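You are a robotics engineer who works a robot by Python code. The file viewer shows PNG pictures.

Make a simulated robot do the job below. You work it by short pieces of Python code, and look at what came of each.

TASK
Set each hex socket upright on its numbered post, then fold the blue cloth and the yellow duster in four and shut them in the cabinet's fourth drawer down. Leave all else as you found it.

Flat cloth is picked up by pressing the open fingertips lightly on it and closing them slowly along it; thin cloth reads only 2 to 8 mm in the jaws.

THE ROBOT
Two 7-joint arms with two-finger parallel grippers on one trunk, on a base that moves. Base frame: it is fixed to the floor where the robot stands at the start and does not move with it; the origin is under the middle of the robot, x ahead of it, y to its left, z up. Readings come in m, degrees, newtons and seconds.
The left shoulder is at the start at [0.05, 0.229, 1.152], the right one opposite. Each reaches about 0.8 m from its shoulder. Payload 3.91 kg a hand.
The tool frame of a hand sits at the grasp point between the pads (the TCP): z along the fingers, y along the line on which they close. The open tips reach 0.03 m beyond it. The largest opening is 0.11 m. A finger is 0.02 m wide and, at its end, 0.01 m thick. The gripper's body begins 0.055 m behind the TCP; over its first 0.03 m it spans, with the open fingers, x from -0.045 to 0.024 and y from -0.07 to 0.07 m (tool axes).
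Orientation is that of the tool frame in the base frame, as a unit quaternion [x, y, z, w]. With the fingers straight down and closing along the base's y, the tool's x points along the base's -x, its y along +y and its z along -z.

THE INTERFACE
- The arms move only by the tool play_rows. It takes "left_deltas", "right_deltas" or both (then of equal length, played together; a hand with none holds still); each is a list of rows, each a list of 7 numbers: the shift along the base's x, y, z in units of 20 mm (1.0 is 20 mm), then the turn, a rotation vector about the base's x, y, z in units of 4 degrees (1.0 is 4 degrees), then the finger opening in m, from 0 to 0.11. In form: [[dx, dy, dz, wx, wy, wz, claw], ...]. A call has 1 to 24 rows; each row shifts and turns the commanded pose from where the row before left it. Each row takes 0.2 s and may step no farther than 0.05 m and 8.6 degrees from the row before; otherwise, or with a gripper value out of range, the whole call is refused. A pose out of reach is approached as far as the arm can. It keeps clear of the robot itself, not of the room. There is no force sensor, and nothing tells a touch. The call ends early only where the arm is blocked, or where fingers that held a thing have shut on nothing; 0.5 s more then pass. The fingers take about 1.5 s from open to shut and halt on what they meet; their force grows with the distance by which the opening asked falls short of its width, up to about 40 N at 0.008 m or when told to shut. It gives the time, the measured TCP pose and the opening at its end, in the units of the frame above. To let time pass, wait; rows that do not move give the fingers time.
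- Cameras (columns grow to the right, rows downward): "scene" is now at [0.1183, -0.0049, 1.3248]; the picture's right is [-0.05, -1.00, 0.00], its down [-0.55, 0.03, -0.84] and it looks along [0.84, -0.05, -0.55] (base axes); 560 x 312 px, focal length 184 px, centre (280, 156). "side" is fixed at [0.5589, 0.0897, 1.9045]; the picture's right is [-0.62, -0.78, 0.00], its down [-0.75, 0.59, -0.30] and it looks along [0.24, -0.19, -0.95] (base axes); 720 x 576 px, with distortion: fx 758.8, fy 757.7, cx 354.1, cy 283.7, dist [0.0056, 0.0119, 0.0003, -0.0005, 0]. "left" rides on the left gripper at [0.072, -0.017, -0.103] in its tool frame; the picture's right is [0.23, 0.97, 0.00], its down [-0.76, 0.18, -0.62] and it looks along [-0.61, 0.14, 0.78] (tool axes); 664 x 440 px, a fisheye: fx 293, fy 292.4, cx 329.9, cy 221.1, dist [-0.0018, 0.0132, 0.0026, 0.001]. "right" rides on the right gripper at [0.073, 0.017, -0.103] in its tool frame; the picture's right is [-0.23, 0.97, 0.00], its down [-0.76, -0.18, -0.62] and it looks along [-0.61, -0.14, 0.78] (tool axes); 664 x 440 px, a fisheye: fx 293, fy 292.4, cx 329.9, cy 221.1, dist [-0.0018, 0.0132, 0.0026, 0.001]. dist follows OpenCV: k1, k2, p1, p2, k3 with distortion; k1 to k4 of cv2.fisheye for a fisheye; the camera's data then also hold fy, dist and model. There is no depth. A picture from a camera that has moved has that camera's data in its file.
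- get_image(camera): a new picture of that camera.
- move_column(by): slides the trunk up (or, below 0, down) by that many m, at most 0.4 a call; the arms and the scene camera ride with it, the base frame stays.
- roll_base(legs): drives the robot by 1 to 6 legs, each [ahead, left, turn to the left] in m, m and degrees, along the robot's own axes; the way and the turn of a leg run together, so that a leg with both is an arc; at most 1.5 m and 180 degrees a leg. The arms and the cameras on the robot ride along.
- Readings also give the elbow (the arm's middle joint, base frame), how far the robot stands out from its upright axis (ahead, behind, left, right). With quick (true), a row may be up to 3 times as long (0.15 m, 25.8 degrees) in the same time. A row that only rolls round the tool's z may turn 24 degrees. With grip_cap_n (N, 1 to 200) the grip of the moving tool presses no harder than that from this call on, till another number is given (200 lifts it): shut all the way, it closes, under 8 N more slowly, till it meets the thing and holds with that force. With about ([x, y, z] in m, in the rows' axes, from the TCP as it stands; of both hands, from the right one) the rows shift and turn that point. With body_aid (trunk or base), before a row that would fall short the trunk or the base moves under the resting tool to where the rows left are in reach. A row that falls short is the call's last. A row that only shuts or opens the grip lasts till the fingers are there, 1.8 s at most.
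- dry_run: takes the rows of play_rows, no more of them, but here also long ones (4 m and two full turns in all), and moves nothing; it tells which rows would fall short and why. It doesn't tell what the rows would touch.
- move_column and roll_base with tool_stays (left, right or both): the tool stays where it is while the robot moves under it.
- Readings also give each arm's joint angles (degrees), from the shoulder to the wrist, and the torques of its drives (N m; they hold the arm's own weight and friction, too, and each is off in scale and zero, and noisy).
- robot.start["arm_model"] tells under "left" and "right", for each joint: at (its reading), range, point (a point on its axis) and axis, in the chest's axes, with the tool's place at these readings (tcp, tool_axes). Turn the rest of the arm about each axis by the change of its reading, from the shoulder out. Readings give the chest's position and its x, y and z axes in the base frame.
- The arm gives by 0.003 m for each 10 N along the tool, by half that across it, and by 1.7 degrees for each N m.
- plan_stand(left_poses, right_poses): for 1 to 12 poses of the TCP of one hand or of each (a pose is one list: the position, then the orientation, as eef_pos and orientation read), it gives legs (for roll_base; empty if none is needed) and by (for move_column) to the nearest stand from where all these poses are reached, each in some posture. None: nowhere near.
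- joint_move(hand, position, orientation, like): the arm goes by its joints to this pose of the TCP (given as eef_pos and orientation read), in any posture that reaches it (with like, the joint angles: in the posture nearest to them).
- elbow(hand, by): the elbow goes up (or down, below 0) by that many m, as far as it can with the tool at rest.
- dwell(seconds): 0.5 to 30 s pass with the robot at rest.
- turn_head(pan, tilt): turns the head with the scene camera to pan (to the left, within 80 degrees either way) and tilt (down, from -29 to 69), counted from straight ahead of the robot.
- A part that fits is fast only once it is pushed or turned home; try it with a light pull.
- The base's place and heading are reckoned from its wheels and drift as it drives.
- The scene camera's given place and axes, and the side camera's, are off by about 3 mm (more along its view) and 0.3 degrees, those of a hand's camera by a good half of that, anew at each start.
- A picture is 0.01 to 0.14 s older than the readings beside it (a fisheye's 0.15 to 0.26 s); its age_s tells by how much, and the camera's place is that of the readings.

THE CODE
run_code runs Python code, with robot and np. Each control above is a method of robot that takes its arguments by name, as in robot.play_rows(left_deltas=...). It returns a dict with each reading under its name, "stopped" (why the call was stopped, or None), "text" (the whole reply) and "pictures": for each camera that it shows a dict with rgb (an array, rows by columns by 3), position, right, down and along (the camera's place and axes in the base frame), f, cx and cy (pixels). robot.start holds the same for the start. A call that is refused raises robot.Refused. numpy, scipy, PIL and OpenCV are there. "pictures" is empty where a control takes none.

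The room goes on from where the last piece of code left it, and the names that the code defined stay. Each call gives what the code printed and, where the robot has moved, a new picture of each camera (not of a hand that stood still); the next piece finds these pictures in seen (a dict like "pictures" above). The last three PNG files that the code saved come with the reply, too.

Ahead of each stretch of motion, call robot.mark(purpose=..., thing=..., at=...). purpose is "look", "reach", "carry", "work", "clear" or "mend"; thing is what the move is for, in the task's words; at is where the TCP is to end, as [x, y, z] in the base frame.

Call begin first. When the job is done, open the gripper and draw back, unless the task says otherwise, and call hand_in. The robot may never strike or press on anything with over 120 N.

Request:
begin()

```text
The code runs in /workdir/runs/start0.
time_s: 0.0
left_eef_pos: [0.4991, 0.1203, 1.182]
left_orientation: [-0.001, 1.0, 0.001, -0.002]
left_finger_gap: 0.1099
left_joint angles: [127.2, 22.1, -108.6, 73.5, -56.4, 97.3, -132.1]
left_joint torques: [13.63, 0.6, 4.77, -3.52, 0.08, 0.01, 0.03]
left_elbow: [0.2881, 0.3281, 1.3251]
right_eef_pos: [0.3202, -0.1435, 1.208]
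right_orientation: [0.0, 1.0, -0.001, -0.005]
right_finger_gap: 0.1099
right_joint angles: [142.5, 40.4, -102.4, 111.4, -44.8, 97.5, -110.5]
right_joint torques: [8.77, -1.96, 4.49, -3.86, -0.03, 0.04, -0.09]
right_elbow: [0.2051, -0.4148, 1.3459]
trunk travel left (down, up): [-0.372, 0.131]
robot x, y, heading: [0.0014, 0.0016, 0.0]
stands out: [0.54, 0.3, 0.4, 0.48]
chest position: [-0.0001, 0.0001, 1.1516]
chest axes: [[1.0, 0.0, 0.0], [0.0, 1.0, 0.0], [0.0, 0.0, 1.0]]
head pan, tilt: [-3.1, 33.1]
at 0 s; pictures: scene, right, left, side
```

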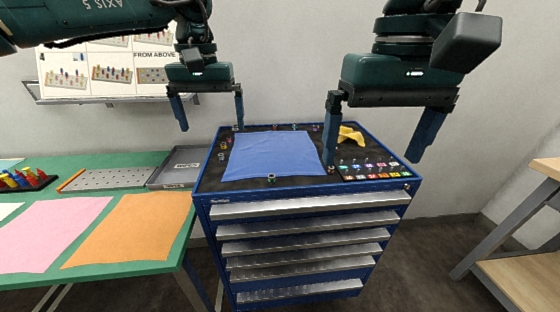

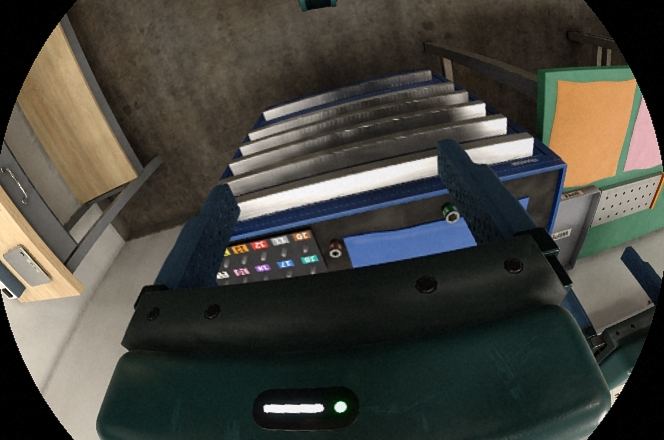

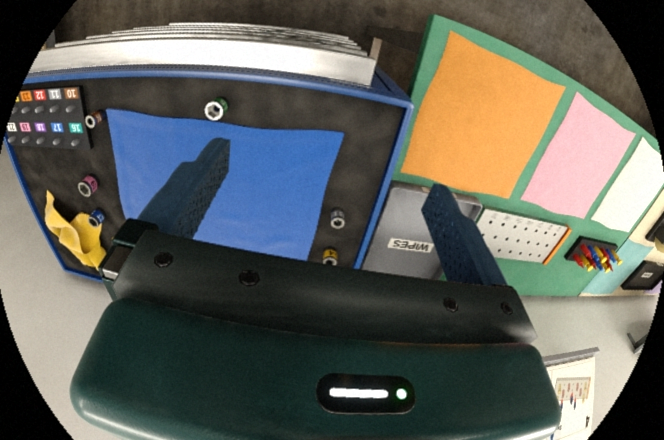

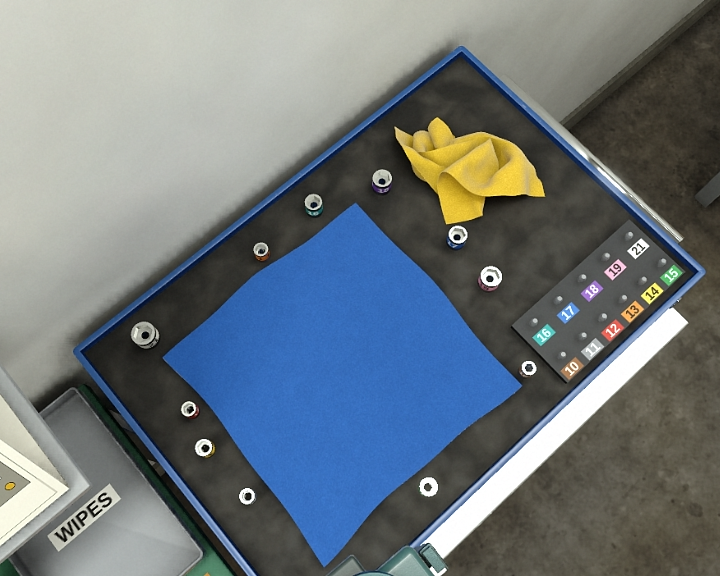

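```python
import numpy as np, cv2, json
from PIL import Image
S=robot.start
print(S.keys())
for k,p in S['pictures'].items():
    print(k,{a:(b if a!='rgb' else b.shape) for a,b in p.items()})
print(S['arm_model'])
def save(rgb,name,box=None,sc=2):
    im=Image.fromarray(np.asarray(rgb).astype(np.uint8))
    if box: im=im.crop(box)
    im=im.resize((int(im.width*sc),int(im.height*sc)),Image.LANCZOS)
    im.save(name)
P=S['pictures']
save(P['side']['rgb'],'a.png',(360,90,720,420),4)
save(P['side']['rgb'],'b.png',(80,160,460,540),3.5)
save(P['scene']['rgb'],'c.png',(150,90,450,312),5)
```

```text
dict_keys(['stopped', 'text', 'time_s', 'left_eef_pos', 'left_orientation', 'left_finger_gap', 'left_joint angles', 'left_joint torques', 'left_elbow', 'right_eef_pos', 'right_orientation', 'right_finger_gap', 'right_joint angles', 'right_joint torques', 'right_elbow', 'trunk travel left (down, up)', 'robot x, y, heading', 'stands out', 'chest position', 'chest axes', 'head pan, tilt', 'pictures', 'arm_model'])
scene {'position': array([ 0.1183, -0.0049,  1.3248]), 'right': array([-0.0542, -0.9985,  0.    ]), 'down': array([-0.5451,  0.0296, -0.8379]), 'along': array([ 0.8366, -0.0454, -0.5459]), 'f': 184.0, 'cx': 280.0, 'cy': 156.0, 'age_s': 0.121, 'rgb': (312, 560, 3)}
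right {'position': array([ 0.2484, -0.126 ,  1.3119]), 'right': array([ 0.228 ,  0.9737, -0.0043]), 'down': array([ 0.7672, -0.177 ,  0.6165]), 'along': array([ 0.5995, -0.1438, -0.7873]), 'f': 293.0, 'cx': 329.9, 'cy': 221.1, 'fy': 292.4, 'dist': array([-0.0018,  0.0132,  0.0026,  0.001 ]), 'model': 'fisheye', 'age_s': 0.226, 'rgb': (440, 664, 3)}
left {'position': array([0.4261, 0.1019, 1.2848]), 'right': array([-0.2285,  0.9736,  0.0035]), 'down': array([0.7633, 0.1769, 0.6212]), 'along': array([ 0.6042,  0.1446, -0.7836]), 'f': 293.0, 'cx': 329.9, 'cy': 221.1, 'fy': 292.4, 'dist': array([-0.0018,  0.0132,  0.0026,  0.001 ]), 'model': 'fisheye', 'age_s': 0.212, 'rgb': (440, 664, 3)}
side {'position': array([0.5589, 0.0897, 1.9045]), 'right': array([-0.6217, -0.7833,  0.    ]), 'down': array([-0.7465,  0.5925, -0.303 ]), 'along': array([ 0.2373, -0.1883, -0.953 ]), 'f': 758.8, 'cx': 354.1, 'cy': 283.7, 'fy': 757.7, 'dist': array([ 0.0056,  0.0119,  0.0003, -0.0005,  0.    ]), 'model': 'radial', 'age_s': 0.108, 'rgb': (576, 720, 3)}
{'left': {'at': [127.18, 22.11, -108.57, 73.55, -56.44, 97.27, -132.07], 'range': [[-66.0, 170.0], [-23.0, 147.0], [-147.0, 147.0], [2.0, 144.0], [-164.0, 164.0], [-115.0, 115.0], [-172.0, 172.0]], 'point': [[0.05, 0.1646, 0.0], [0.05, 0.229, 0.0], [0.1186, 0.264, 0.0521], [0.2884, 0.3281, 0.1728], [0.3638, 0.2697, 0.1955], [0.4997, 0.1196, 0.2203], [0.4995, 0.1198, 0.1653]], 'axis': [[0.0, -1.0, 0.0], [-0.6043, 0.0, 0.7967], [-0.7381, -0.3765, -0.5599], [0.4773, 0.2951, -0.8277], [-0.6663, 0.7356, -0.122], [0.7412, 0.6712, -0.0011], [0.0039, -0.0026, 1.0]], 'slides': [False, False, False, False, False, False, False], 'tcp': [0.499, 0.1201, 0.0303], 'tool_axes': [[-1.0, -0.0016, 0.0039], [-0.0016, 1.0, 0.0026], [-0.0039, 0.0026, -1.0]]}, 'right':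 {'at': [142.51, 40.41, -102.41, 111.38, -44.79, 97.55, -110.49], 'range': [[-66.0, 170.0], [-23.0, 147.0], [-147.0, 147.0], [2.0, 144.0], [-164.0, 164.0], [-115.0, 115.0], [-172.0, 172.0]], 'point': [[0.05, -0.1646, 0.0], [0.05, -0.229, 0.0], [0.0931, -0.2893, 0.0562], [0.2048, -0.4151, 0.1947], [0.2509, -0.3326, 0.2208], [0.322, -0.1431, 0.2464], [0.3215, -0.1432, 0.1914]], 'axis': [[0.0, -1.0, 0.0], [0.7935, 0.0, -0.6086], [0.4634, -0.6483, 0.6042], [-0.6902, 0.1636, 0.7049], [0.3486, 0.9288, 0.1257], [-0.9366, 0.3504, 0.0085], [-0.01, -0.0024, -0.9999]], 'slides': [False, False, False, False, False, False, False], 'tcp': [0.3201, -0.1435, 0.0564], 'tool_axes': [[-1.0, 0.0003, 0.01], [0.0003, 1.0, -0.0024], [-0.01, -0.0024, -0.9999]]}}
at 0 s; pictures: a.png, b.png, c.png
```

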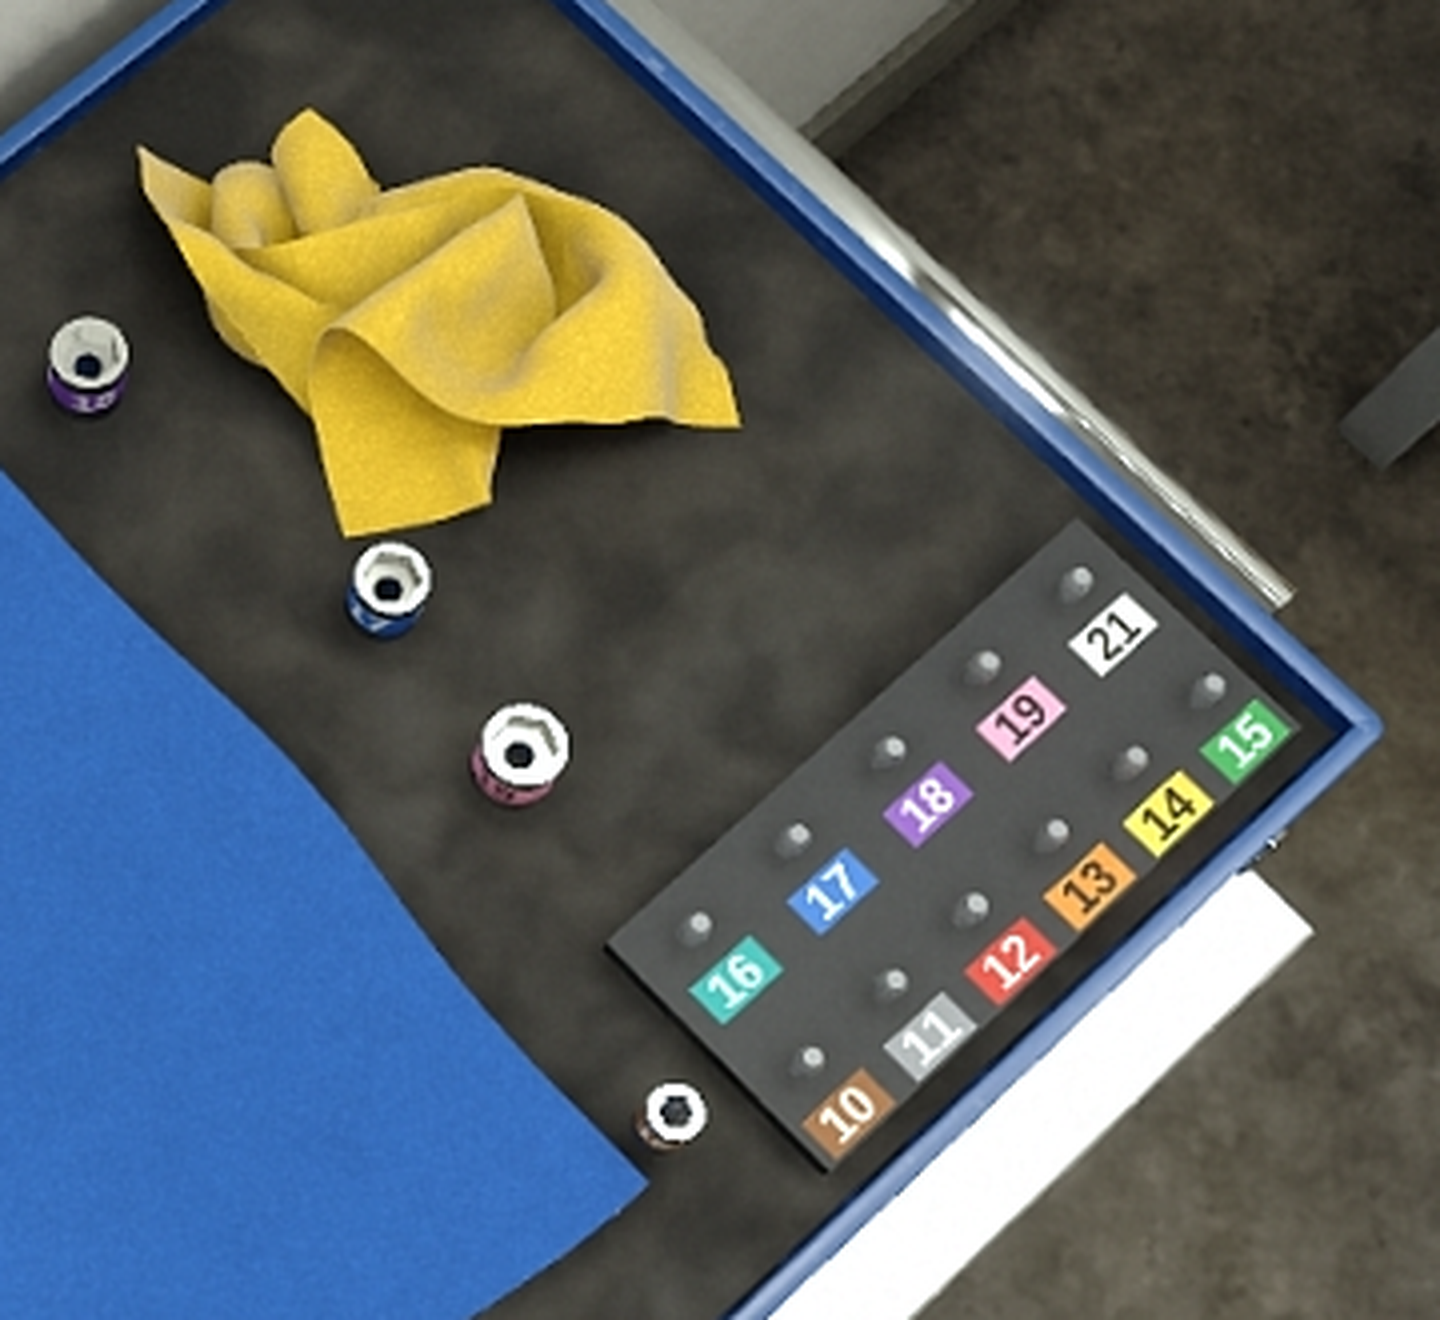

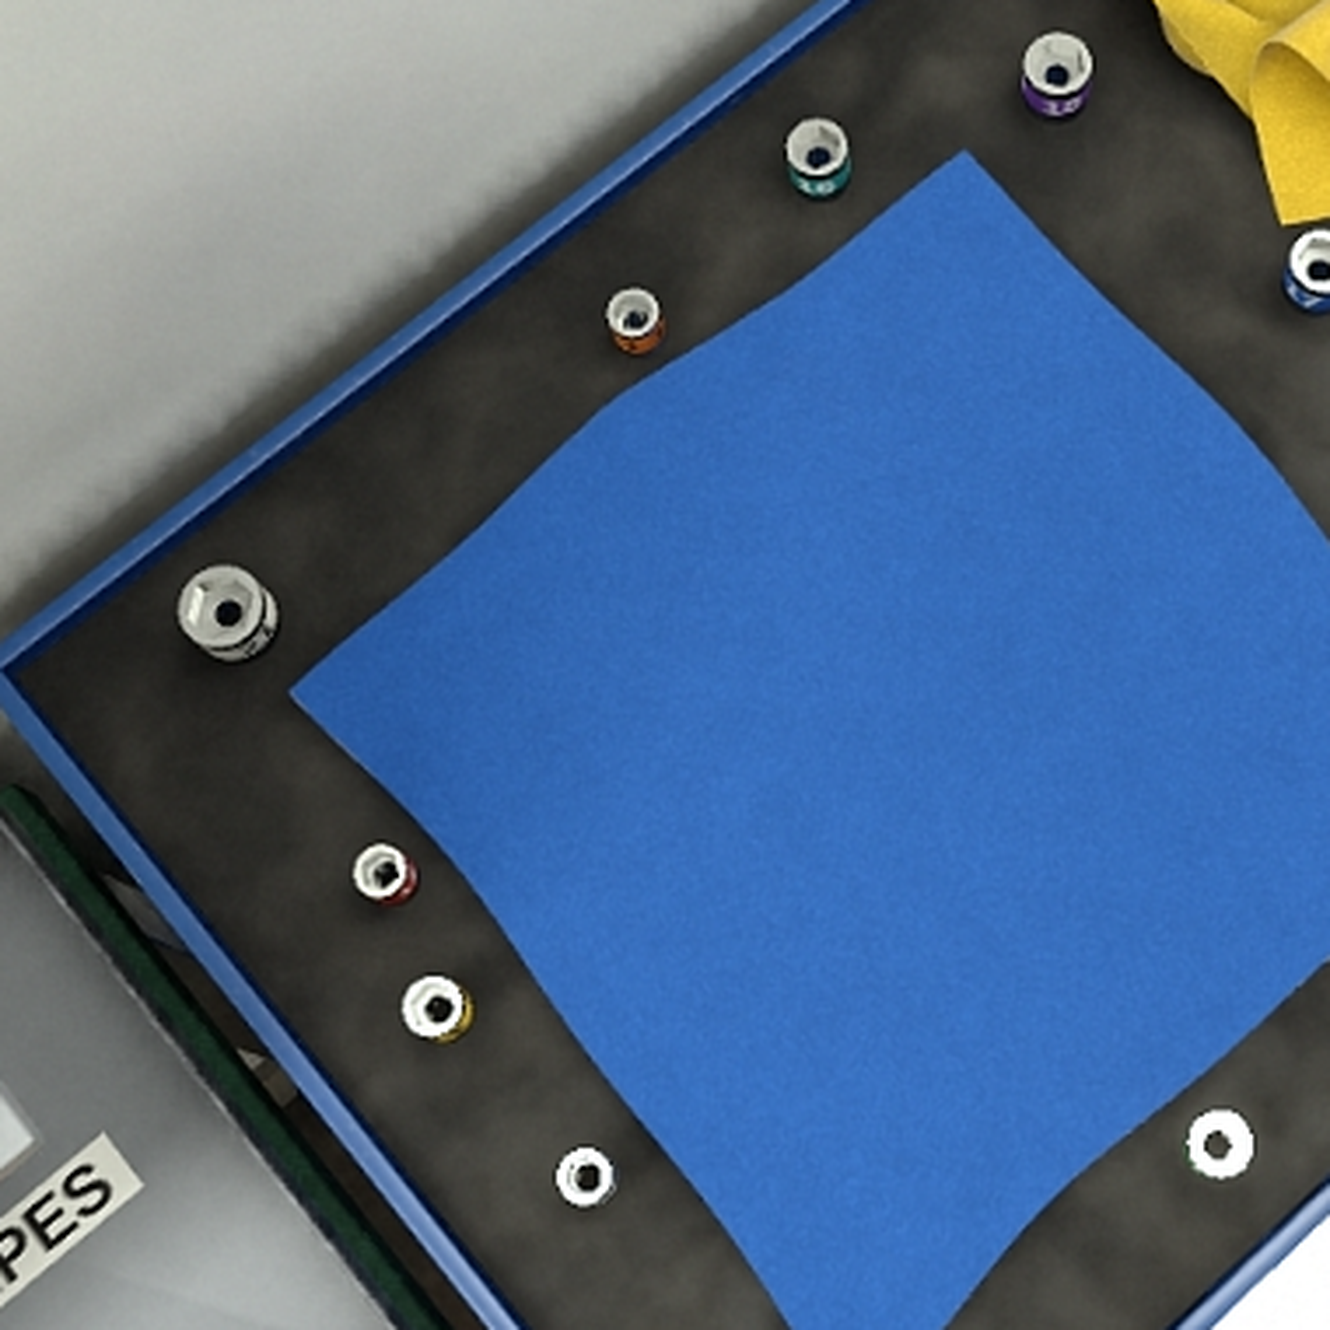

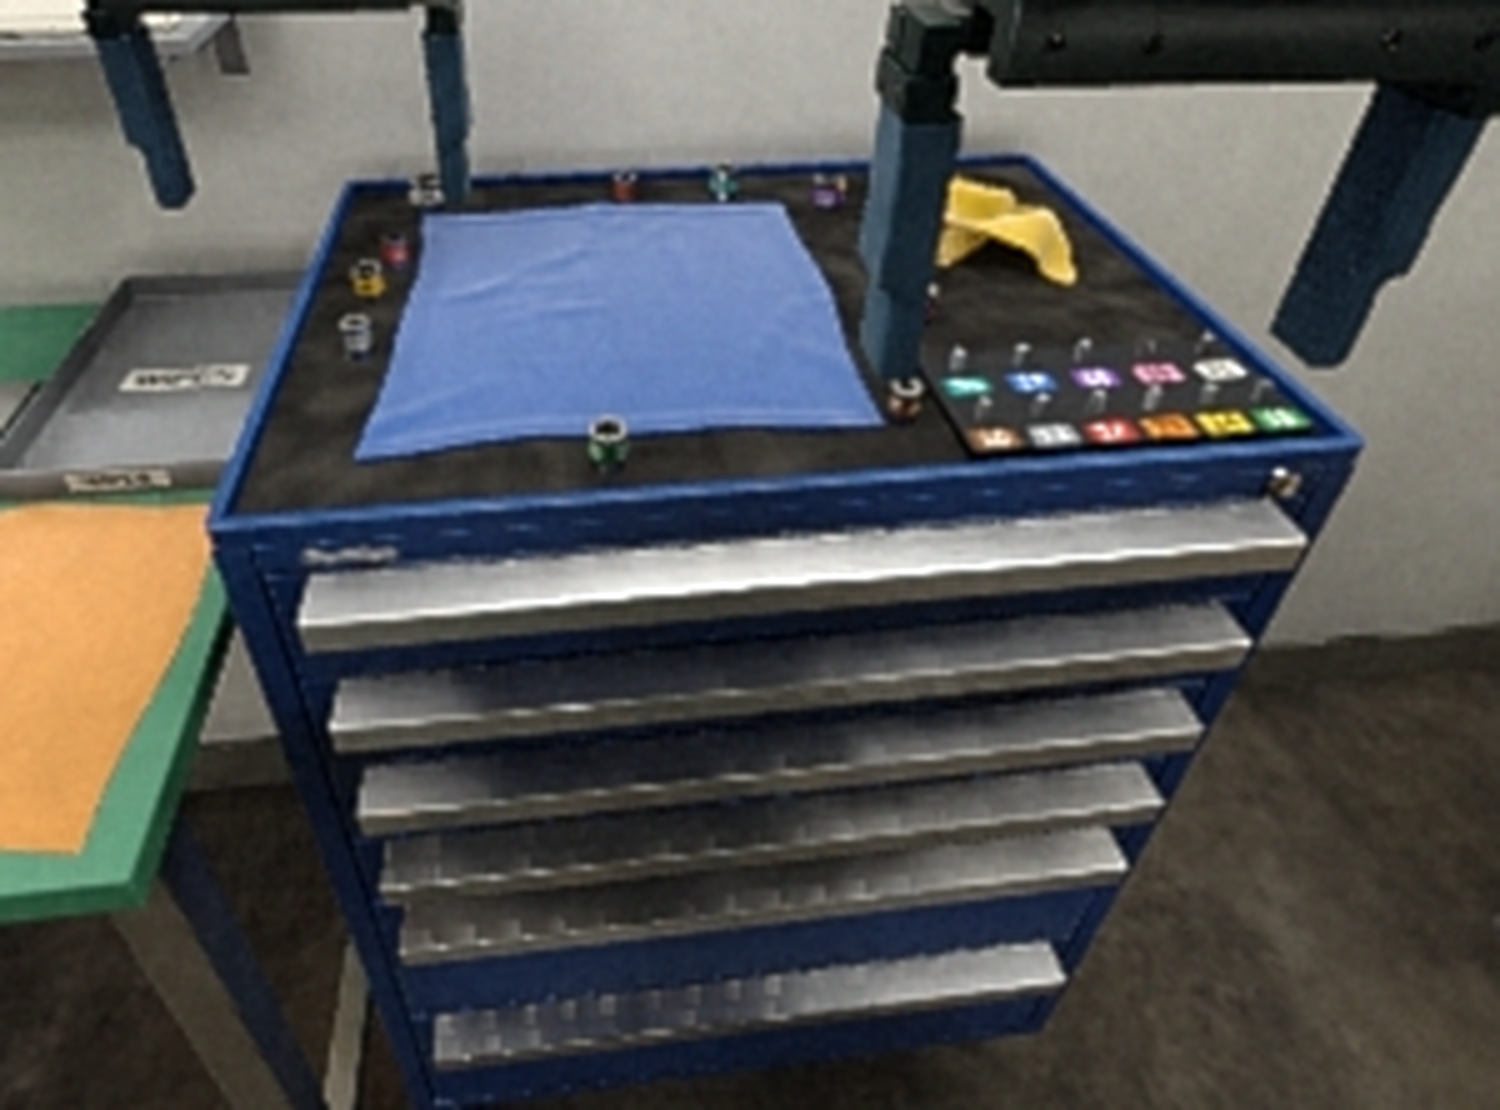

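```python
from scipy.spatial.transform import Rotation as Rot
from scipy.optimize import least_squares
np.set_printoptions(precision=4,suppress=True,linewidth=160)
def Kof(p): return np.array([[p['f'],0,p['cx']],[0,p.get('fy',p['f']),p['cy']],[0,0,1.]])
def Rof(p):
    M=np.array([p['right'],p['down'],p['along']],float)
    u,s,vt=np.linalg.svd(M); return u@vt
def ray(p,uv):
    uv=np.array(uv,float).reshape(1,1,2); K=Kof(p)
    if p.get('model')=='fisheye':
        xd=np.array([(uv[0,0,0]-K[0,2])/K[0,0],(uv[0,0,1]-K[1,2])/K[1,1]]); td=np.linalg.norm(xd); k=p['dist']; t=td
        for i in range(20): t=td/(1+k[0]*t**2+k[1]*t**4+k[2]*t**6+k[3]*t**8)
        d=np.r_[xd/max(td,1e-9)*np.sin(t),np.cos(t)]
    elif p.get('model')=='radial':
        n=cv2.undistortPoints(uv,K,np.array(p['dist']))[0,0]; d=np.r_[n,1]
    else: d=np.array([(uv[0,0,0]-K[0,2])/K[0,0],(uv[0,0,1]-K[1,2])/K[1,1],1])
    d=Rof(p).T@d
    return np.array(p['position'],float),d/np.linalg.norm(d)
def proj(p,X):
    X=np.array(X,float); one=X.ndim==1; X=X.reshape(-1,3)
    c=(X-p['position'])@Rof(p).T; K=Kof(p)
    if p.get('model')=='fisheye':
        r=np.hypot(c[:,0],c[:,1]); t=np.arctan2(r,c[:,2]); k=p['dist']
        td=t*(1+k[0]*t**2+k[1]*t**4+k[2]*t**6+k[3]*t**8); n=c[:,:2]*(td/np.maximum(r,1e-12))[:,None]
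    else:
        n=c[:,:2]/c[:,2:3]
        if p.get('model')=='radial':
            k1,k2,p1,p2,k3=p['dist']; x,y=n[:,0],n[:,1]; r2=x*x+y*y; g=1+k1*r2+k2*r2**2+k3*r2**3
            n=np.c_[x*g+2*p1*x*y+p2*(r2+2*x*x),y*g+p1*(r2+2*y*y)+2*p2*x*y]
    uv=n*[K[0,0],K[1,1]]+[K[0,2],K[1,2]]
    return uv[0] if one else uv
def onz(p,uv,z):
    o,d=ray(p,uv); return o+d*(z-o[2])/d[2]
def tri(*obs):
    A=np.zeros((3,3));b=np.zeros(3);R=[]
    for p,uv in obs:
        o,d=ray(p,uv);M=np.eye(3)-np.outer(d,d);A+=M;b+=M@o;R.append((M,o))
    X=np.linalg.solve(A,b); return X,np.array([np.linalg.norm(M@(X-o)) for M,o in R])
def gsave(rgb,name,box=None,sc=4,step=20,pts=None):
    from PIL import ImageDraw
    im=Image.fromarray(np.asarray(rgb).astype(np.uint8))
    if box is None: box=(0,0,im.width,im.height)
    box=tuple(int(round(v)) for v in box)
    im=im.crop(box); im=im.resize((int(im.width*sc),int(im.height*sc)),Image.BICUBIC); d=ImageDraw.Draw(im)
    if step:
        for u in range(-(-box[0]//step)*step,box[2],step):
            x=(u-box[0]+.5)*sc; d.line([x,0,x,8],fill=(255,0,0)); d.text((x+2,8),str(u),fill=(255,60,60))
            for v in range(-(-box[1]//step)*step,box[3],step):
                y=(v-box[1]+.5)*sc; d.ellipse([x-1,y-1,x+1,y+1],fill=(255,0,0))
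        for v in range(-(-box[1]//step)*step,box[3],step):
            y=(v-box[1]+.5)*sc; d.line([0,y,8,y],fill=(255,0,0)); d.text((10,y-5),str(v),fill=(255,60,60))
    if pts is not None:
        for q in np.array(pts).reshape(-1,2):
            x=(q[0]-box[0]+.5)*sc;y=(q[1]-box[1]+.5)*sc; d.line([x-4,y,x+4,y],fill=(0,255,0)); d.line([x,y-4,x,y+4],fill=(0,255,0))
    im.save(name)
P0={k:dict(v) for k,v in S['pictures'].items()}
gsave(P0['left']['rgb'],'a.png',(0,10,430,290),3.5)
gsave(P0['right']['rgb'],'b.png',(190,50,600,300),3.5)
gsave(P0['scene']['rgb'],'c.png',(0,0,280,160),5)
```

```text
at 0 s; pictures: a.png, b.png, c.png
```

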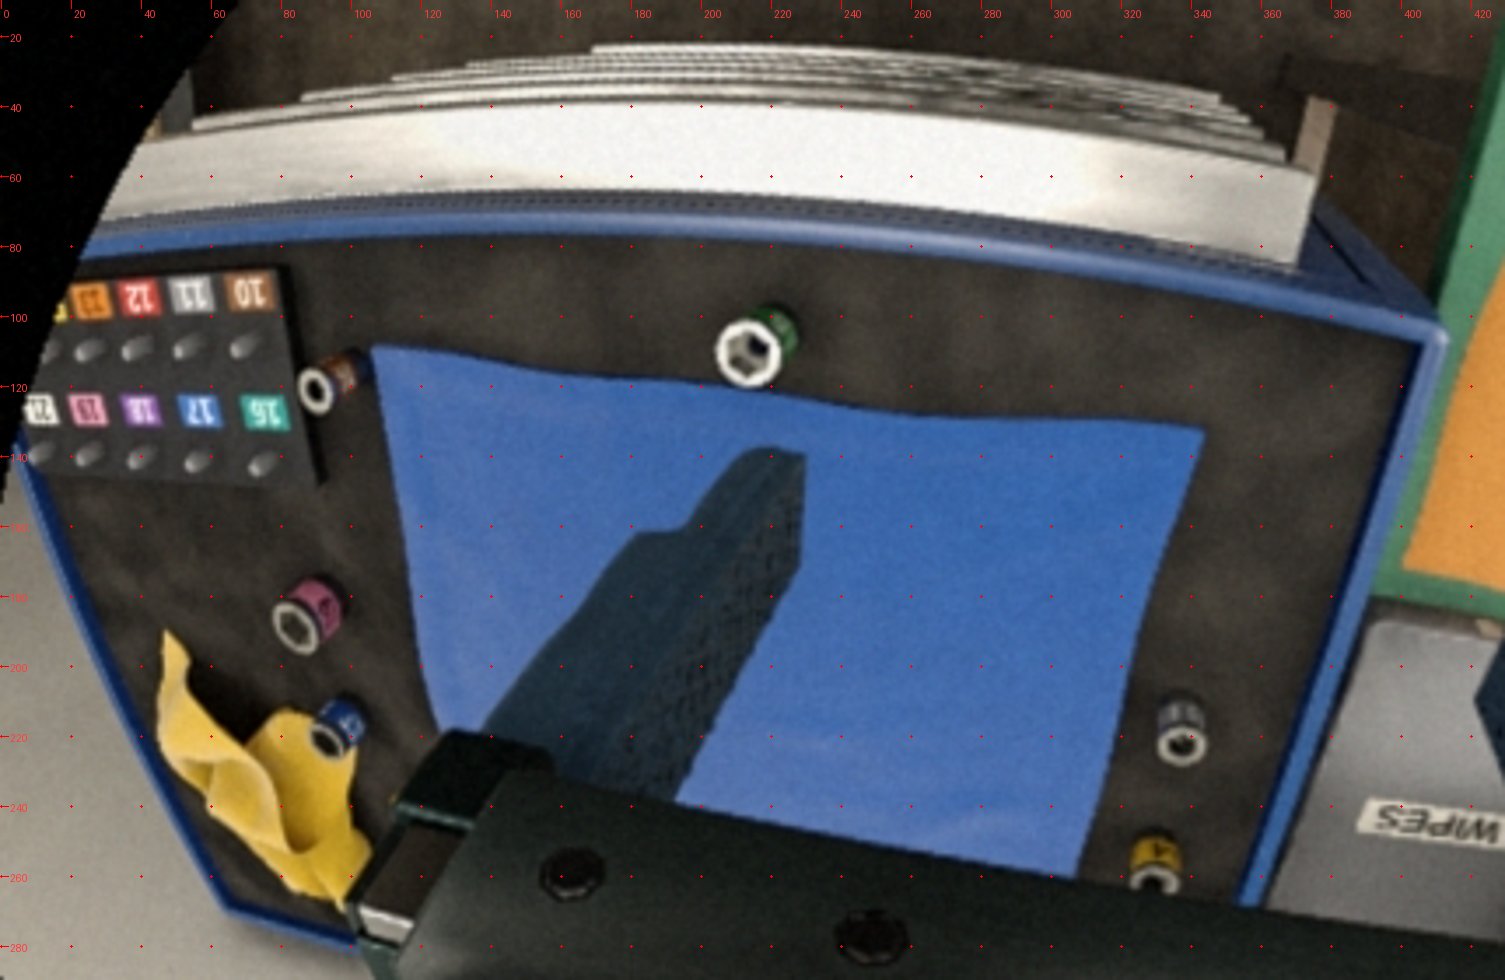

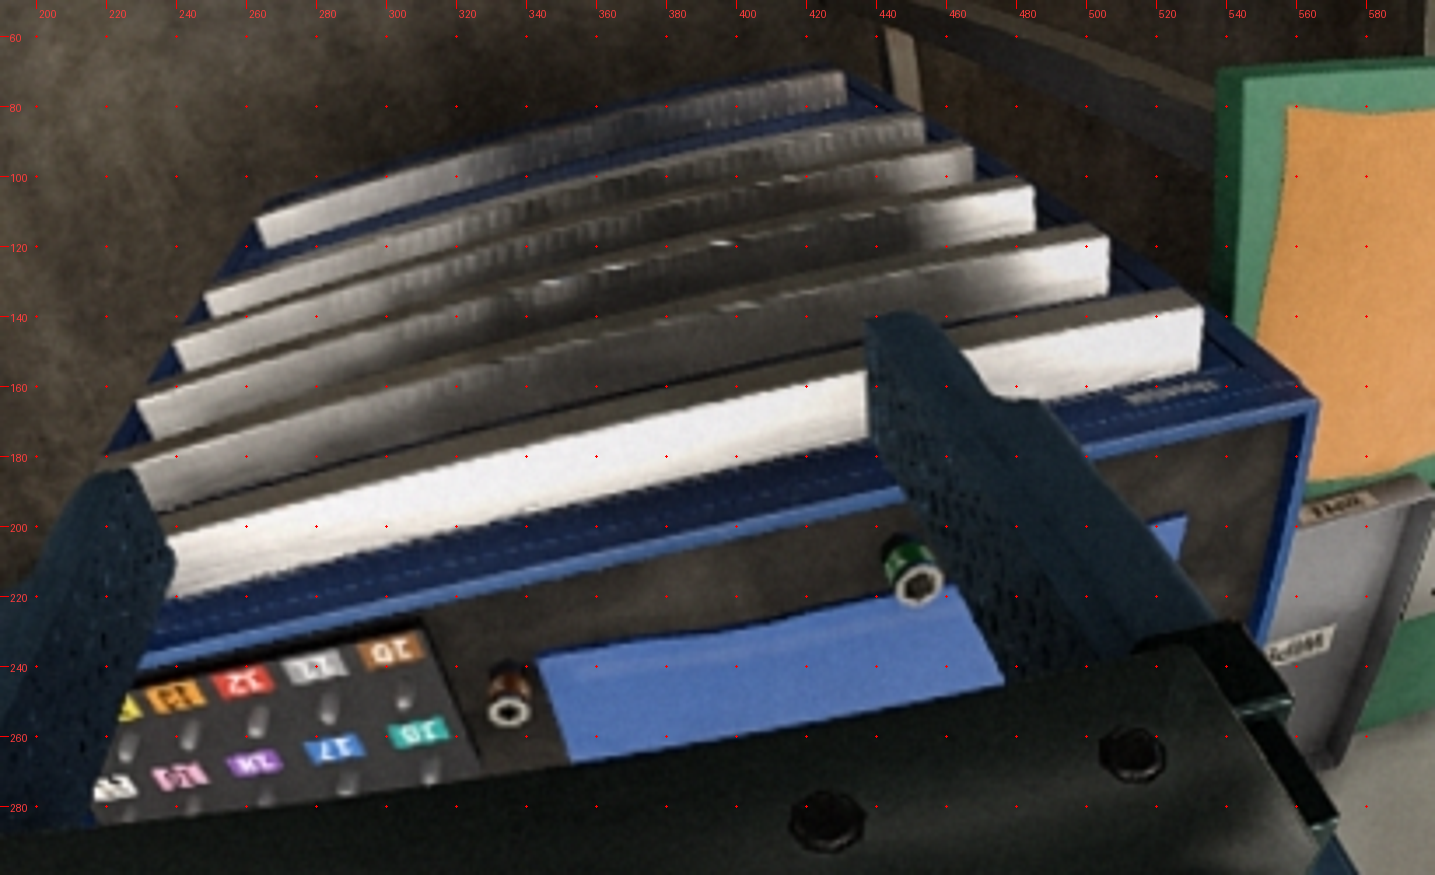

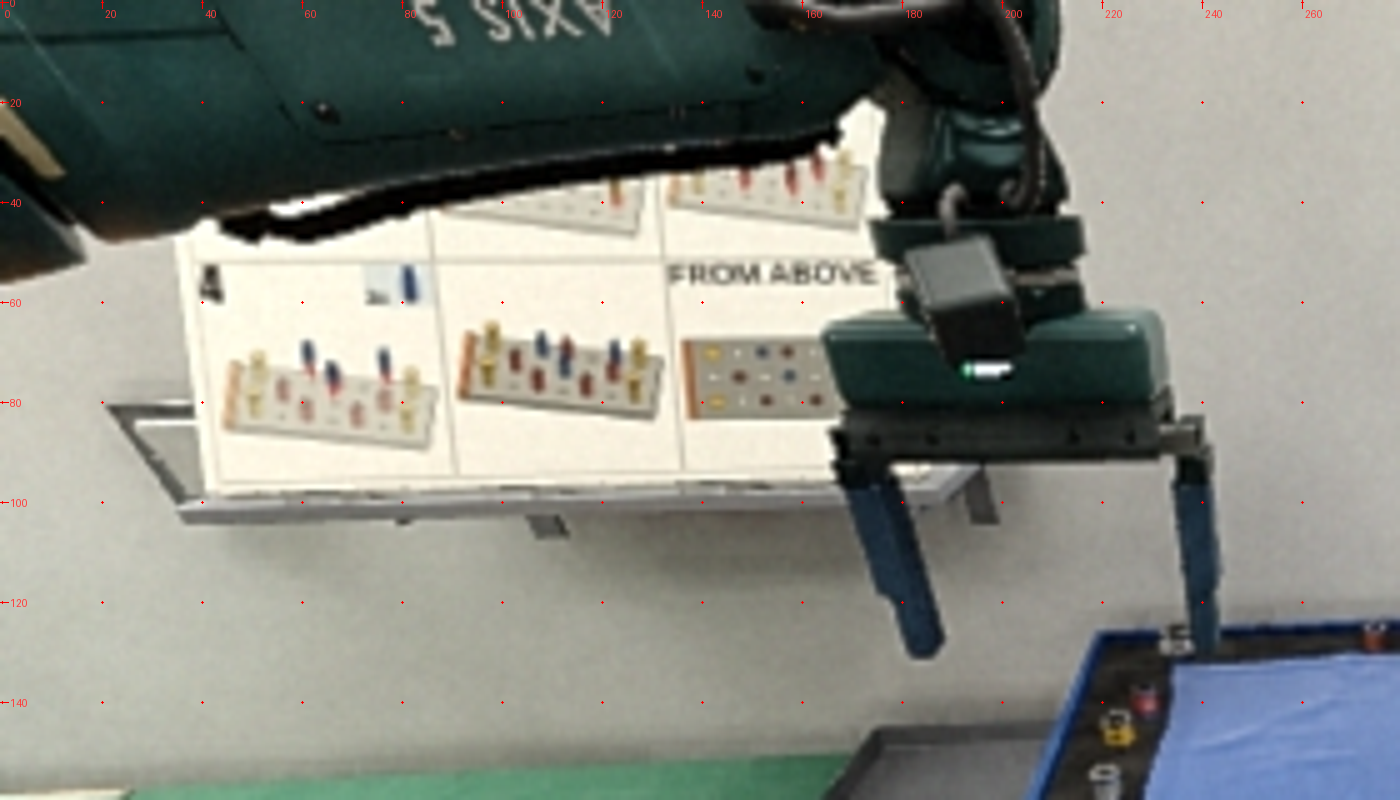

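```python
sd,lf,rt,sc=P0['side'],P0['left'],P0['right'],P0['scene']
A=lambda x,y:(360+x/4-.5,90+y/4-.5)
B=lambda x,y:(80+x/3.5-.5,160+y/3.5-.5)
C=lambda x,y:(150+x/5-.5,90+y/5-.5)
L=lambda x,y:(x/3.5-.5,10+y/3.5-.5)
Rr=lambda x,y:(190+x/3.5-.5,50+y/3.5-.5)
obs={
'clothFR':[(sd,A(648,1183)),(lf,L(372,346)),(rt,Rr(537,657)),(sc,C(886,424))],
'clothFL':[(sd,(324,566.5)),(lf,L(1204,430)),(rt,Rr(1187,514)),(sc,C(355,460))],
's15':[(sd,B(1221,1143)),(lf,L(748,353)),(rt,Rr(918,582)),(sc,C(608,430))],
's10':[(sd,A(676,1112)),(lf,L(316,390)),(rt,Rr(509,711))],
's19':[(sd,A(525,747)),(lf,L(297,628))],
's17':[(sd,A(392,580)),(lf,L(329,740))],
's11':[(sd,B(585,1176)),(lf,L(1182,745))],
'lab10':[(sd,A(848,1113)),(lf,L(250,292)),(rt,Rr(391,649)),(sc,C(994,438))],
'lab16':[(sd,A(735,980)),(lf,L(265,414)),(rt,Rr(419,733)),(sc,C(966,385))],
'lab12':[(sd,A(1010,962)),(lf,L(139,298)),(rt,Rr(243,682)),(sc,C(1110,431))],
'lab18':[(sd,A(928,804)),(lf,L(140,410)),(rt,Rr(254,763)),(sc,C(1096,376))],
'post10':[(sd,A(813,1057)),(lf,L(237,351)),(rt,Rr(404,704))],
'post16':[(sd,A(701,922)),(lf,L(256,469)),(rt,Rr(431,779))],
'cornerFR':[(sd,A(1380,728)),(sc,C(1360,440))],
'cornerFL':[(lf,L(1445,330)),(rt,Rr(1317,401)),(sc,C(210,522))],
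'cornerBR':[(sd,(461.5,46.5)),(sc,C(1029,157)),(lf,L(226,912))],
'cornerBL':[(sd,(75,351)),(sc,C(347,183))],
'h1R':[(sd,A(1314,930)),(sc,C(1305,540))],
'h1L':[(lf,L(1316,175)),(rt,Rr(1203,307)),(sc,C(299,622))],
'h2L':[(lf,L(1284,148)),(rt,Rr(1109,236)),(sc,C(329,727))],
'h3L':[(lf,L(1263,130)),(rt,Rr(1034,186)),(sc,C(358,811))],
'h4L':[(lf,L(1249,117)),(rt,Rr(973,147)),(sc,C(381,884))],
'h5L':[(rt,Rr(924,118)),(sc,C(401,941))],
'h6L':[(rt,Rr(844,74)),(sc,C(435,1043))],
'h4R':[(rt,Rr(173,345)),(sc,C(1163,801))],
'h3R':[(rt,Rr(136,404)),(sc,C(1201,729))],
'h5R':[(rt,Rr(205,296)),(sc,C(1128,865))],
}
for k,o in obs.items():
    X,r=tri(*o); print(k,X,r*1000)
    if len(o)>2 and o[0][0] is sd: print('     side+left',tri(*o[:2])[0],' side+right',tri(o[0],o[2])[0])
```

```text
clothFR [ 0.5587 -0.1769  0.9587] [1.5807 2.0137 3.6444 4.5824]
     side+left [ 0.5594 -0.1799  0.9526]  side+right [ 0.559  -0.1792  0.9534]
clothFL [0.5434 0.1473 0.9603] [1.7028 0.3524 3.0004 3.084 ]
     side+left [0.5443 0.1466 0.9585]  side+right [0.5435 0.1472 0.9566]
s15 [ 0.5379 -0.004   0.9796] [1.9963 0.4205 4.0315 4.1542]
     side+left [ 0.5389 -0.0056  0.9758]  side+right [ 0.5378 -0.0052  0.9745]
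s10 [ 0.5707 -0.1951  0.9737] [1.0757 0.7476 0.4452]
     side+left [ 0.5709 -0.1957  0.9731]  side+right [ 0.5701 -0.1951  0.9745]
s19 [ 0.6895 -0.2378  0.9742] [1.0058 1.0058]
s17 [ 0.7607 -0.2433  0.9706] [0.9705 0.9705]
s11 [0.6632 0.1685 0.9771] [0.2582 0.2582]
lab10 [ 0.5366 -0.2391  0.9625] [2.3932 1.8105 4.5675 5.7332]
     side+left [ 0.5371 -0.2432  0.9566]  side+right [ 0.5363 -0.243   0.9566]
lab16 [ 0.5904 -0.2406  0.9631] [2.1743 1.9314 4.3597 5.8206]
     side+left [ 0.5911 -0.2442  0.9578]  side+right [ 0.5903 -0.2444  0.9583]
lab12 [ 0.5404 -0.3139  0.9622] [2.0146 1.8938 4.3733 5.6614]
     side+left [ 0.5406 -0.3179  0.9571]  side+right [ 0.5399 -0.3182  0.9574]
lab18 [ 0.5946 -0.33    0.9629] [1.865  2.6294 4.7289 6.3024]
     side+left [ 0.5953 -0.3344  0.9569]  side+right [ 0.5947 -0.3346  0.9575]
post10 [ 0.5574 -0.2414  0.9713] [1.244  1.0914 0.3001]
     side+left [ 0.5574 -0.2419  0.9704]  side+right [ 0.5565 -0.2412  0.9729]
post16 [ 0.6113 -0.2437  0.9704] [1.247  0.9046 0.3872]
     side+left [ 0.6115 -0.2444  0.9696]  side+right [ 0.6105 -0.2436  0.9715]
cornerFR [ 0.5237 -0.4586  0.9682] [3.789 3.789]
cornerFL [0.4857 0.2113 0.9687] [0.696  3.826  3.2424]
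cornerBR [ 0.9804 -0.4402  0.9591] [3.4172 4.2922 4.4521]
     side+left [ 0.979  -0.4385  0.9637]  side+right [ 0.985  -0.4479  0.9508]
cornerBL [0.9399 0.2374 0.9681] [2.6903 2.6903]
h1R [ 0.4858 -0.4156  0.9248] [3.3191 3.3191]
h1L [0.4526 0.1648 0.9257] [0.9581 3.8021 3.0288]
h2L [0.4516 0.1652 0.8334] [1.3261 4.8762 4.114 ]
h3L [0.4507 0.164  0.744 ] [1.1054 5.7198 4.7183]
h4L [0.4498 0.1639 0.6525] [1.4353 6.6151 5.5042]
h5L [0.441  0.1546 0.5895] [7.1562 7.1562]
h6L [0.4378 0.15   0.4168] [9.4987 9.4987]
h4R [ 0.4681 -0.4003  0.6755] [6.1258 6.1258]
h3R [ 0.4713 -0.4033  0.7574] [6.2406 6.2406]
h5R [ 0.4647 -0.3965  0.5932] [6.2831 6.2831]
at 0 s; pictures: none, as the robot has not moved
```

```python
ZT=0.951
sock_px={10:A(676,1112),11:B(585,1176),12:B(380,870),13:B(633,312),14:B(434,1007),15:B(1221,1143),16:B(817,146),17:A(392,580),18:A(90,354),19:A(525,747),21:B(222,606)}
post_px={10:A(813,1057),11:A(896,980),12:A(977,904),13:A(1058,830),14:A(1136,757),15:A(1214,684),16:A(701,922),17:A(799,834),18:A(895,747),19:A(988,661),21:A(1081,577)}
SK={k:onz(sd,v,0.975) for k,v in sock_px.items()}
PO={k:onz(sd,v,0.971) for k,v in post_px.items()}
for k in SK: print(k,SK[k],PO[k])
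for nm,uv in dict(FR=A(648,1183),FL=(324,566.5),BL=B(290,691),BR=B(966,150)).items(): print(nm,onz(sd,uv,0.953))
for nm,uv in dict(a=A(138,146),b=A(345,537),c=A(741,428),d=A(524,196),e=A(490,500),f=A(310,108)).items(): print(nm,onz(sd,uv,0.96))
def Rtool(yaw=0,tilt=0,flip=False):
    # yaw about z; tilt: fingers lean forward along yaw direction; flip: camera on far side
    R0=np.array([[-1,0,0],[0,1,0],[0,0,-1.]]).T
    if flip: R0=R0@Rot.from_euler('z',180,degrees=True).as_matrix()
    return Rot.from_euler('z',yaw,degrees=True).as_matrix()@Rot.from_euler('y',-tilt,degrees=True).as_matrix()@R0
def pose(p,R): return [float(v) for v in p]+[float(v) for v in Rot.from_matrix(R).as_quat()]
for t in (0,20,35):
  for fl in (False,True):
    r=robot.plan_stand(right_poses=[pose(SK[k]+[0,0,0.015],Rtool(0,t,fl)) for k in (13,16,18)])
    print(t,fl,r['text'][:300])
gsave(P0['right']['rgb'],'a.png',(240,0,420,80),6)
```

```text
10 [ 0.5701 -0.1956  0.975 ] [ 0.5565 -0.2423  0.971 ]
11 [0.6635 0.1684 0.975 ] [ 0.5583 -0.2799  0.971 ]
12 [0.7914 0.1639 0.975 ] [ 0.5604 -0.3174  0.971 ]
13 [ 0.904  -0.0281  0.975 ] [ 0.562  -0.3549  0.971 ]
14 [0.7411 0.1761 0.975 ] [ 0.564  -0.3921  0.971 ]
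15 [ 0.5384 -0.0064  0.975 ] [ 0.5661 -0.4298  0.971 ]
16 [ 0.9148 -0.1228  0.975 ] [ 0.6106 -0.2446  0.971 ]
17 [ 0.7591 -0.2425  0.975 ] [ 0.6126 -0.289   0.971 ]
18 [ 0.884  -0.2163  0.975 ] [ 0.6149 -0.3335  0.971 ]
19 [ 0.6887 -0.2383  0.975 ] [ 0.6175 -0.3778  0.971 ]
21 [0.9049 0.1544 0.975 ] [ 0.6197 -0.4224  0.971 ]
FR [ 0.5591 -0.1801  0.953 ]
FL [0.5443 0.1464 0.953 ]
BL [0.871  0.1542 0.953 ]
BR [ 0.8859 -0.1722  0.953 ]
a [ 0.9409 -0.2848  0.96  ]
b [ 0.7839 -0.2456  0.96  ]
c [ 0.7307 -0.3766  0.96  ]
d [ 0.8424 -0.3775  0.96  ]
e [ 0.7637 -0.2925  0.96  ]
f [ 0.915  -0.3416  0.96  ]
0 False legs: [[0.15, -0.075, 0.0], [0.0, 0.0, 60.0]]
by: 0.0
0 True legs: [[0.15, -0.075, 0.0], [0.0, 0.0, 60.0]]
by: 0.0
20 False legs: [[0.15, -0.075, 0.0], [0.0, 0.0, 60.0]]
by: 0.0
20 True legs: [[0.15, -0.075, 0.0], [0.0, 0.0, 60.0]]
by: 0.0
35 False legs: [[0.15, -0.075, 0.0], [0.0, 0.0, 60.0]]
by: 0.0
35 True legs: [[0.15, -0.075, 0.0], [0.0, 0.0, 60.0]]
by: 0.0
at 0 s; pictures: scene, side, a.png
```

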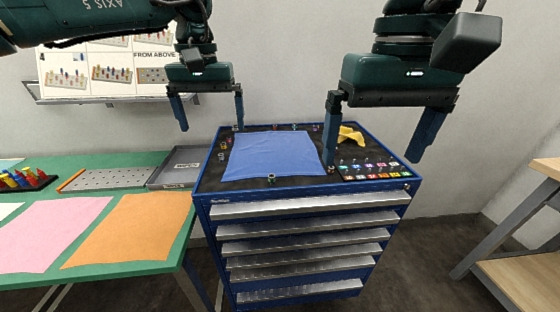

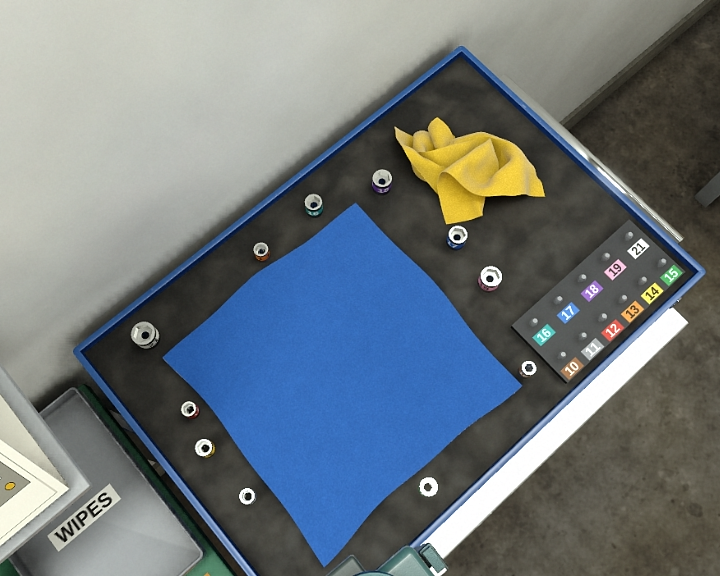

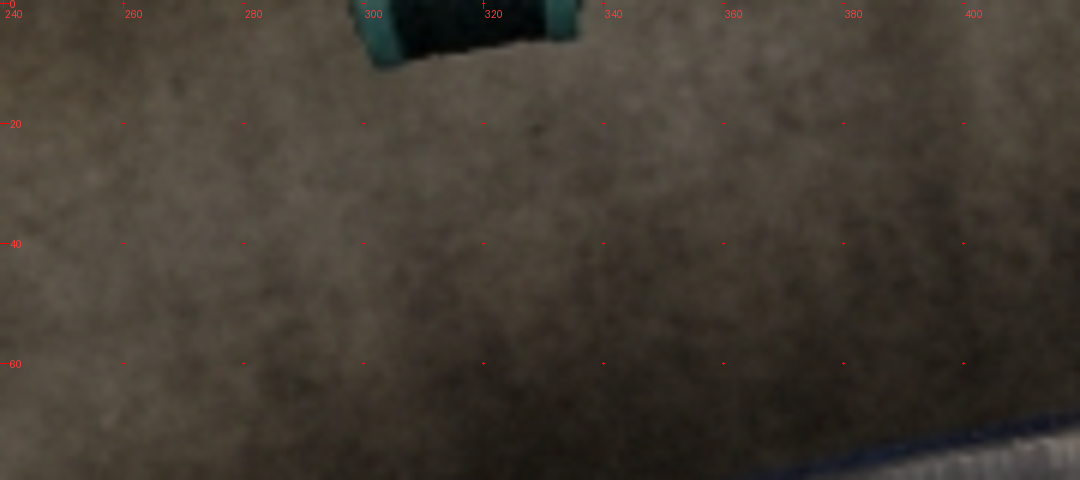

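```python
AM=S['arm_model']
def fk(h,q,allp=False):
    m=AM[h]; R=np.eye(3); t=np.zeros(3); pts=[]; axs=[]
    for i in range(7):
        a=np.array(m['axis'][i]); a=a/np.linalg.norm(a); p=np.array(m['point'][i])
        pts.append(R@p+t); axs.append(R@a)
        Ri=Rot.from_rotvec(a*np.radians(q[i]-m['at'][i])).as_matrix()
        t=R@(p-Ri@p)+t; R=R@Ri
    T=np.array(m['tool_axes']).T
    if allp: return R@np.array(m['tcp'])+t,R@T,np.array(pts),np.array(axs)
    return R@np.array(m['tcp'])+t,R@T
for h in AM:
    p,R,pts,axs=fk(h,AM[h]['at'],True)
    print(h,'upper',np.linalg.norm(pts[3]-pts[1]),'fore',np.linalg.norm(pts[5]-pts[3]),'hand',np.linalg.norm(p-pts[5]))
    print(Rot.from_quat(S[h+'_orientation']).as_matrix()-R)
    for e in (2,10,20,40,144):
        q=np.array(AM[h]['at']);q[3]=e; _,_,pp,_=fk(h,q,True); print(e,np.linalg.norm(pp[5]-pp[1]))
    print(fk(h,np.zeros(7),True))
for z in (0.05,0.15,0.3): print(onz(rt,(302,10),z),onz(rt,(334,5),z))
for legs in ([0.2,0,0],):
  for x in (0.7,0.75,0.8,0.85,0.9,0.95,1.0):
    r=robot.plan_stand(right_poses=[pose([x,-0.2,0.99],Rtool())],left_poses=[pose([x,0.1,0.99],Rtool())]); print(x,r['text'])
```

```text
left upper 0.31066897173679897 fore 0.3006263295188896 hand 0.19000194735844156
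[[ 0.     -0.0004 -0.0001]
 [-0.0004 -0.     -0.0006]
 [ 0.0001 -0.0006  0.    ]]
2 0.6105903536166116
10 0.6111503963432009
20 0.6076655869625153
40 0.5868874660776519
144 0.2267344518020287
(array([ 0.0503,  0.229 , -0.8   ]), array([[-1.    ,  0.0001,  0.    ],
       [ 0.0001,  1.    ,  0.0002],
       [-0.    ,  0.0001, -1.    ]]), array([[ 0.05  ,  0.1646,  0.    ],
       [ 0.05  ,  0.229 ,  0.    ],
       [ 0.0501,  0.229 , -0.093 ],
       [ 0.0701,  0.229 , -0.31  ],
       [ 0.0501,  0.229 , -0.406 ],
       [ 0.0502,  0.2291, -0.61  ],
       [ 0.0503,  0.229 , -0.665 ]]), array([[ 0.    , -1.    ,  0.    ],
       [ 1.    ,  0.    ,  0.    ],
       [-0.    , -0.0001,  1.    ],
       [-0.0001, -1.    , -0.0001],
       [-0.0001, -0.0001,  1.    ],
       [-0.0001, -1.    , -0.0001],
       [-0.    , -0.0002,  1.    ]]))
right upper 0.3106514767388045 fore 0.3006538374942186 hand 0.19000992079362594
[[ 0.     -0.0003  0.    ]
 [-0.0003 -0.      0.0004]
 [-0.      0.0004 -0.    ]]
2 0.6106023714924489
10 0.611159478317532
20 0.6076709283903842
40 0.5868851985309556
144 0.22669726236517143
(array([ 0.05 , -0.229, -0.8  ]), array([[-1.0001,  0.0001,  0.0002],
       [ 0.    ,  1.    ,  0.    ],
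       [-0.0002,  0.    , -1.    ]]), array([[ 0.05  , -0.1646,  0.    ],
       [ 0.05  , -0.229 ,  0.    ],
       [ 0.05  , -0.229 , -0.093 ],
       [ 0.07  , -0.229 , -0.31  ],
       [ 0.05  , -0.229 , -0.406 ],
       [ 0.0501, -0.2291, -0.61  ],
       [ 0.05  , -0.229 , -0.665 ]]), array([[ 0.    , -1.    ,  0.    ],
       [-1.    ,  0.    , -0.    ],
       [ 0.0001, -0.    , -1.    ],
       [-0.0001, -1.    ,  0.    ],
       [ 0.0001,  0.    , -1.    ],
       [-0.0001, -1.    , -0.    ],
       [ 0.0002,  0.    , -1.    ]]))
[ 0.1515 -0.222   0.05  ] [ 0.1619 -0.0947  0.05  ]
[ 0.1592 -0.2144  0.15  ] [ 0.1687 -0.0972  0.15  ]
[ 0.1707 -0.203   0.3   ] [ 0.179  -0.1009  0.3   ]
0.7 legs: [[0.15, -0.075, 0.0]]
by: 0.0
0.75 legs: [[0.15, -0.075, 0.0]]
by: 0.0
0.8 legs: None
by: None
0.85 legs: None
by: None
0.9 legs: None
by: None
0.95 legs: None
by: None
1.0 legs: None
by: None
at 0 s; pictures: scene, side
```

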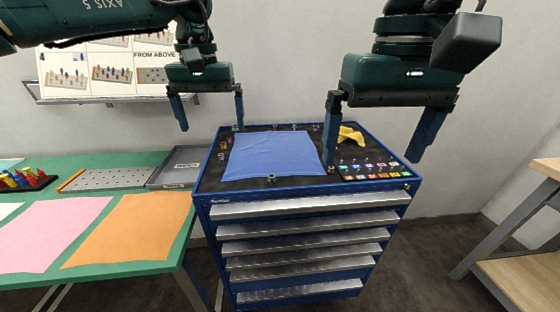

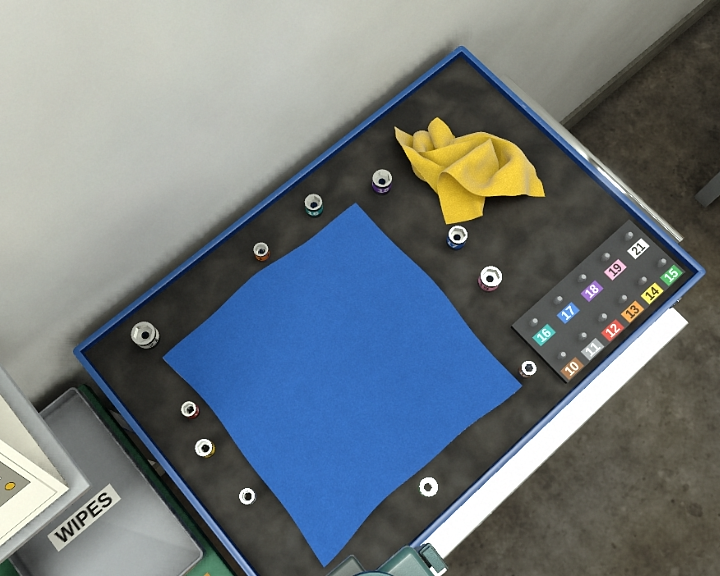

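```python
robot.mark(purpose="look",thing="cabinet",at=[float(v) for v in S['right_eef_pos']])
r=robot.turn_head(pan=0,tilt=58)
print(r['text'])
p=robot.get_image(camera='scene')['pictures']['scene']; P1=p
gsave(p['rgb'],'a.png',None,2.6)
```

```text
time_s: 1.3
left_eef_pos: [0.4991, 0.1202, 1.182]
left_orientation: [-0.001, 1.0, 0.002, -0.002]
left_finger_gap: 0.1099
left_joint angles: [127.2, 22.1, -108.6, 73.5, -56.4, 97.3, -132.1]
left_joint torques: [13.71, 0.76, 4.73, -3.56, 0.1, 0.0, 0.01]
left_elbow: [0.2881, 0.3281, 1.3251]
right_eef_pos: [0.3202, -0.1435, 1.208]
right_orientation: [0.0, 1.0, -0.001, -0.005]
right_finger_gap: 0.1099
right_joint angles: [142.5, 40.4, -102.4, 111.4, -44.8, 97.5, -110.5]
right_joint torques: [8.74, -2.18, 4.38, -3.75, 0.01, 0.0, -0.09]
right_elbow: [0.2051, -0.4148, 1.3459]
trunk travel left (down, up): [-0.372, 0.131]
robot x, y, heading: [0.0014, 0.0016, 0.0]
stands out: [0.54, 0.3, 0.4, 0.48]
chest position: [-0.0001, 0.0001, 1.1516]
chest axes: [[1.0, 0.0, 0.0], [0.0, 1.0, 0.0], [0.0, 0.0, 1.0]]
head pan, tilt: [0.0, 58.1]
at 1 s; pictures: scene, side, a.png
```

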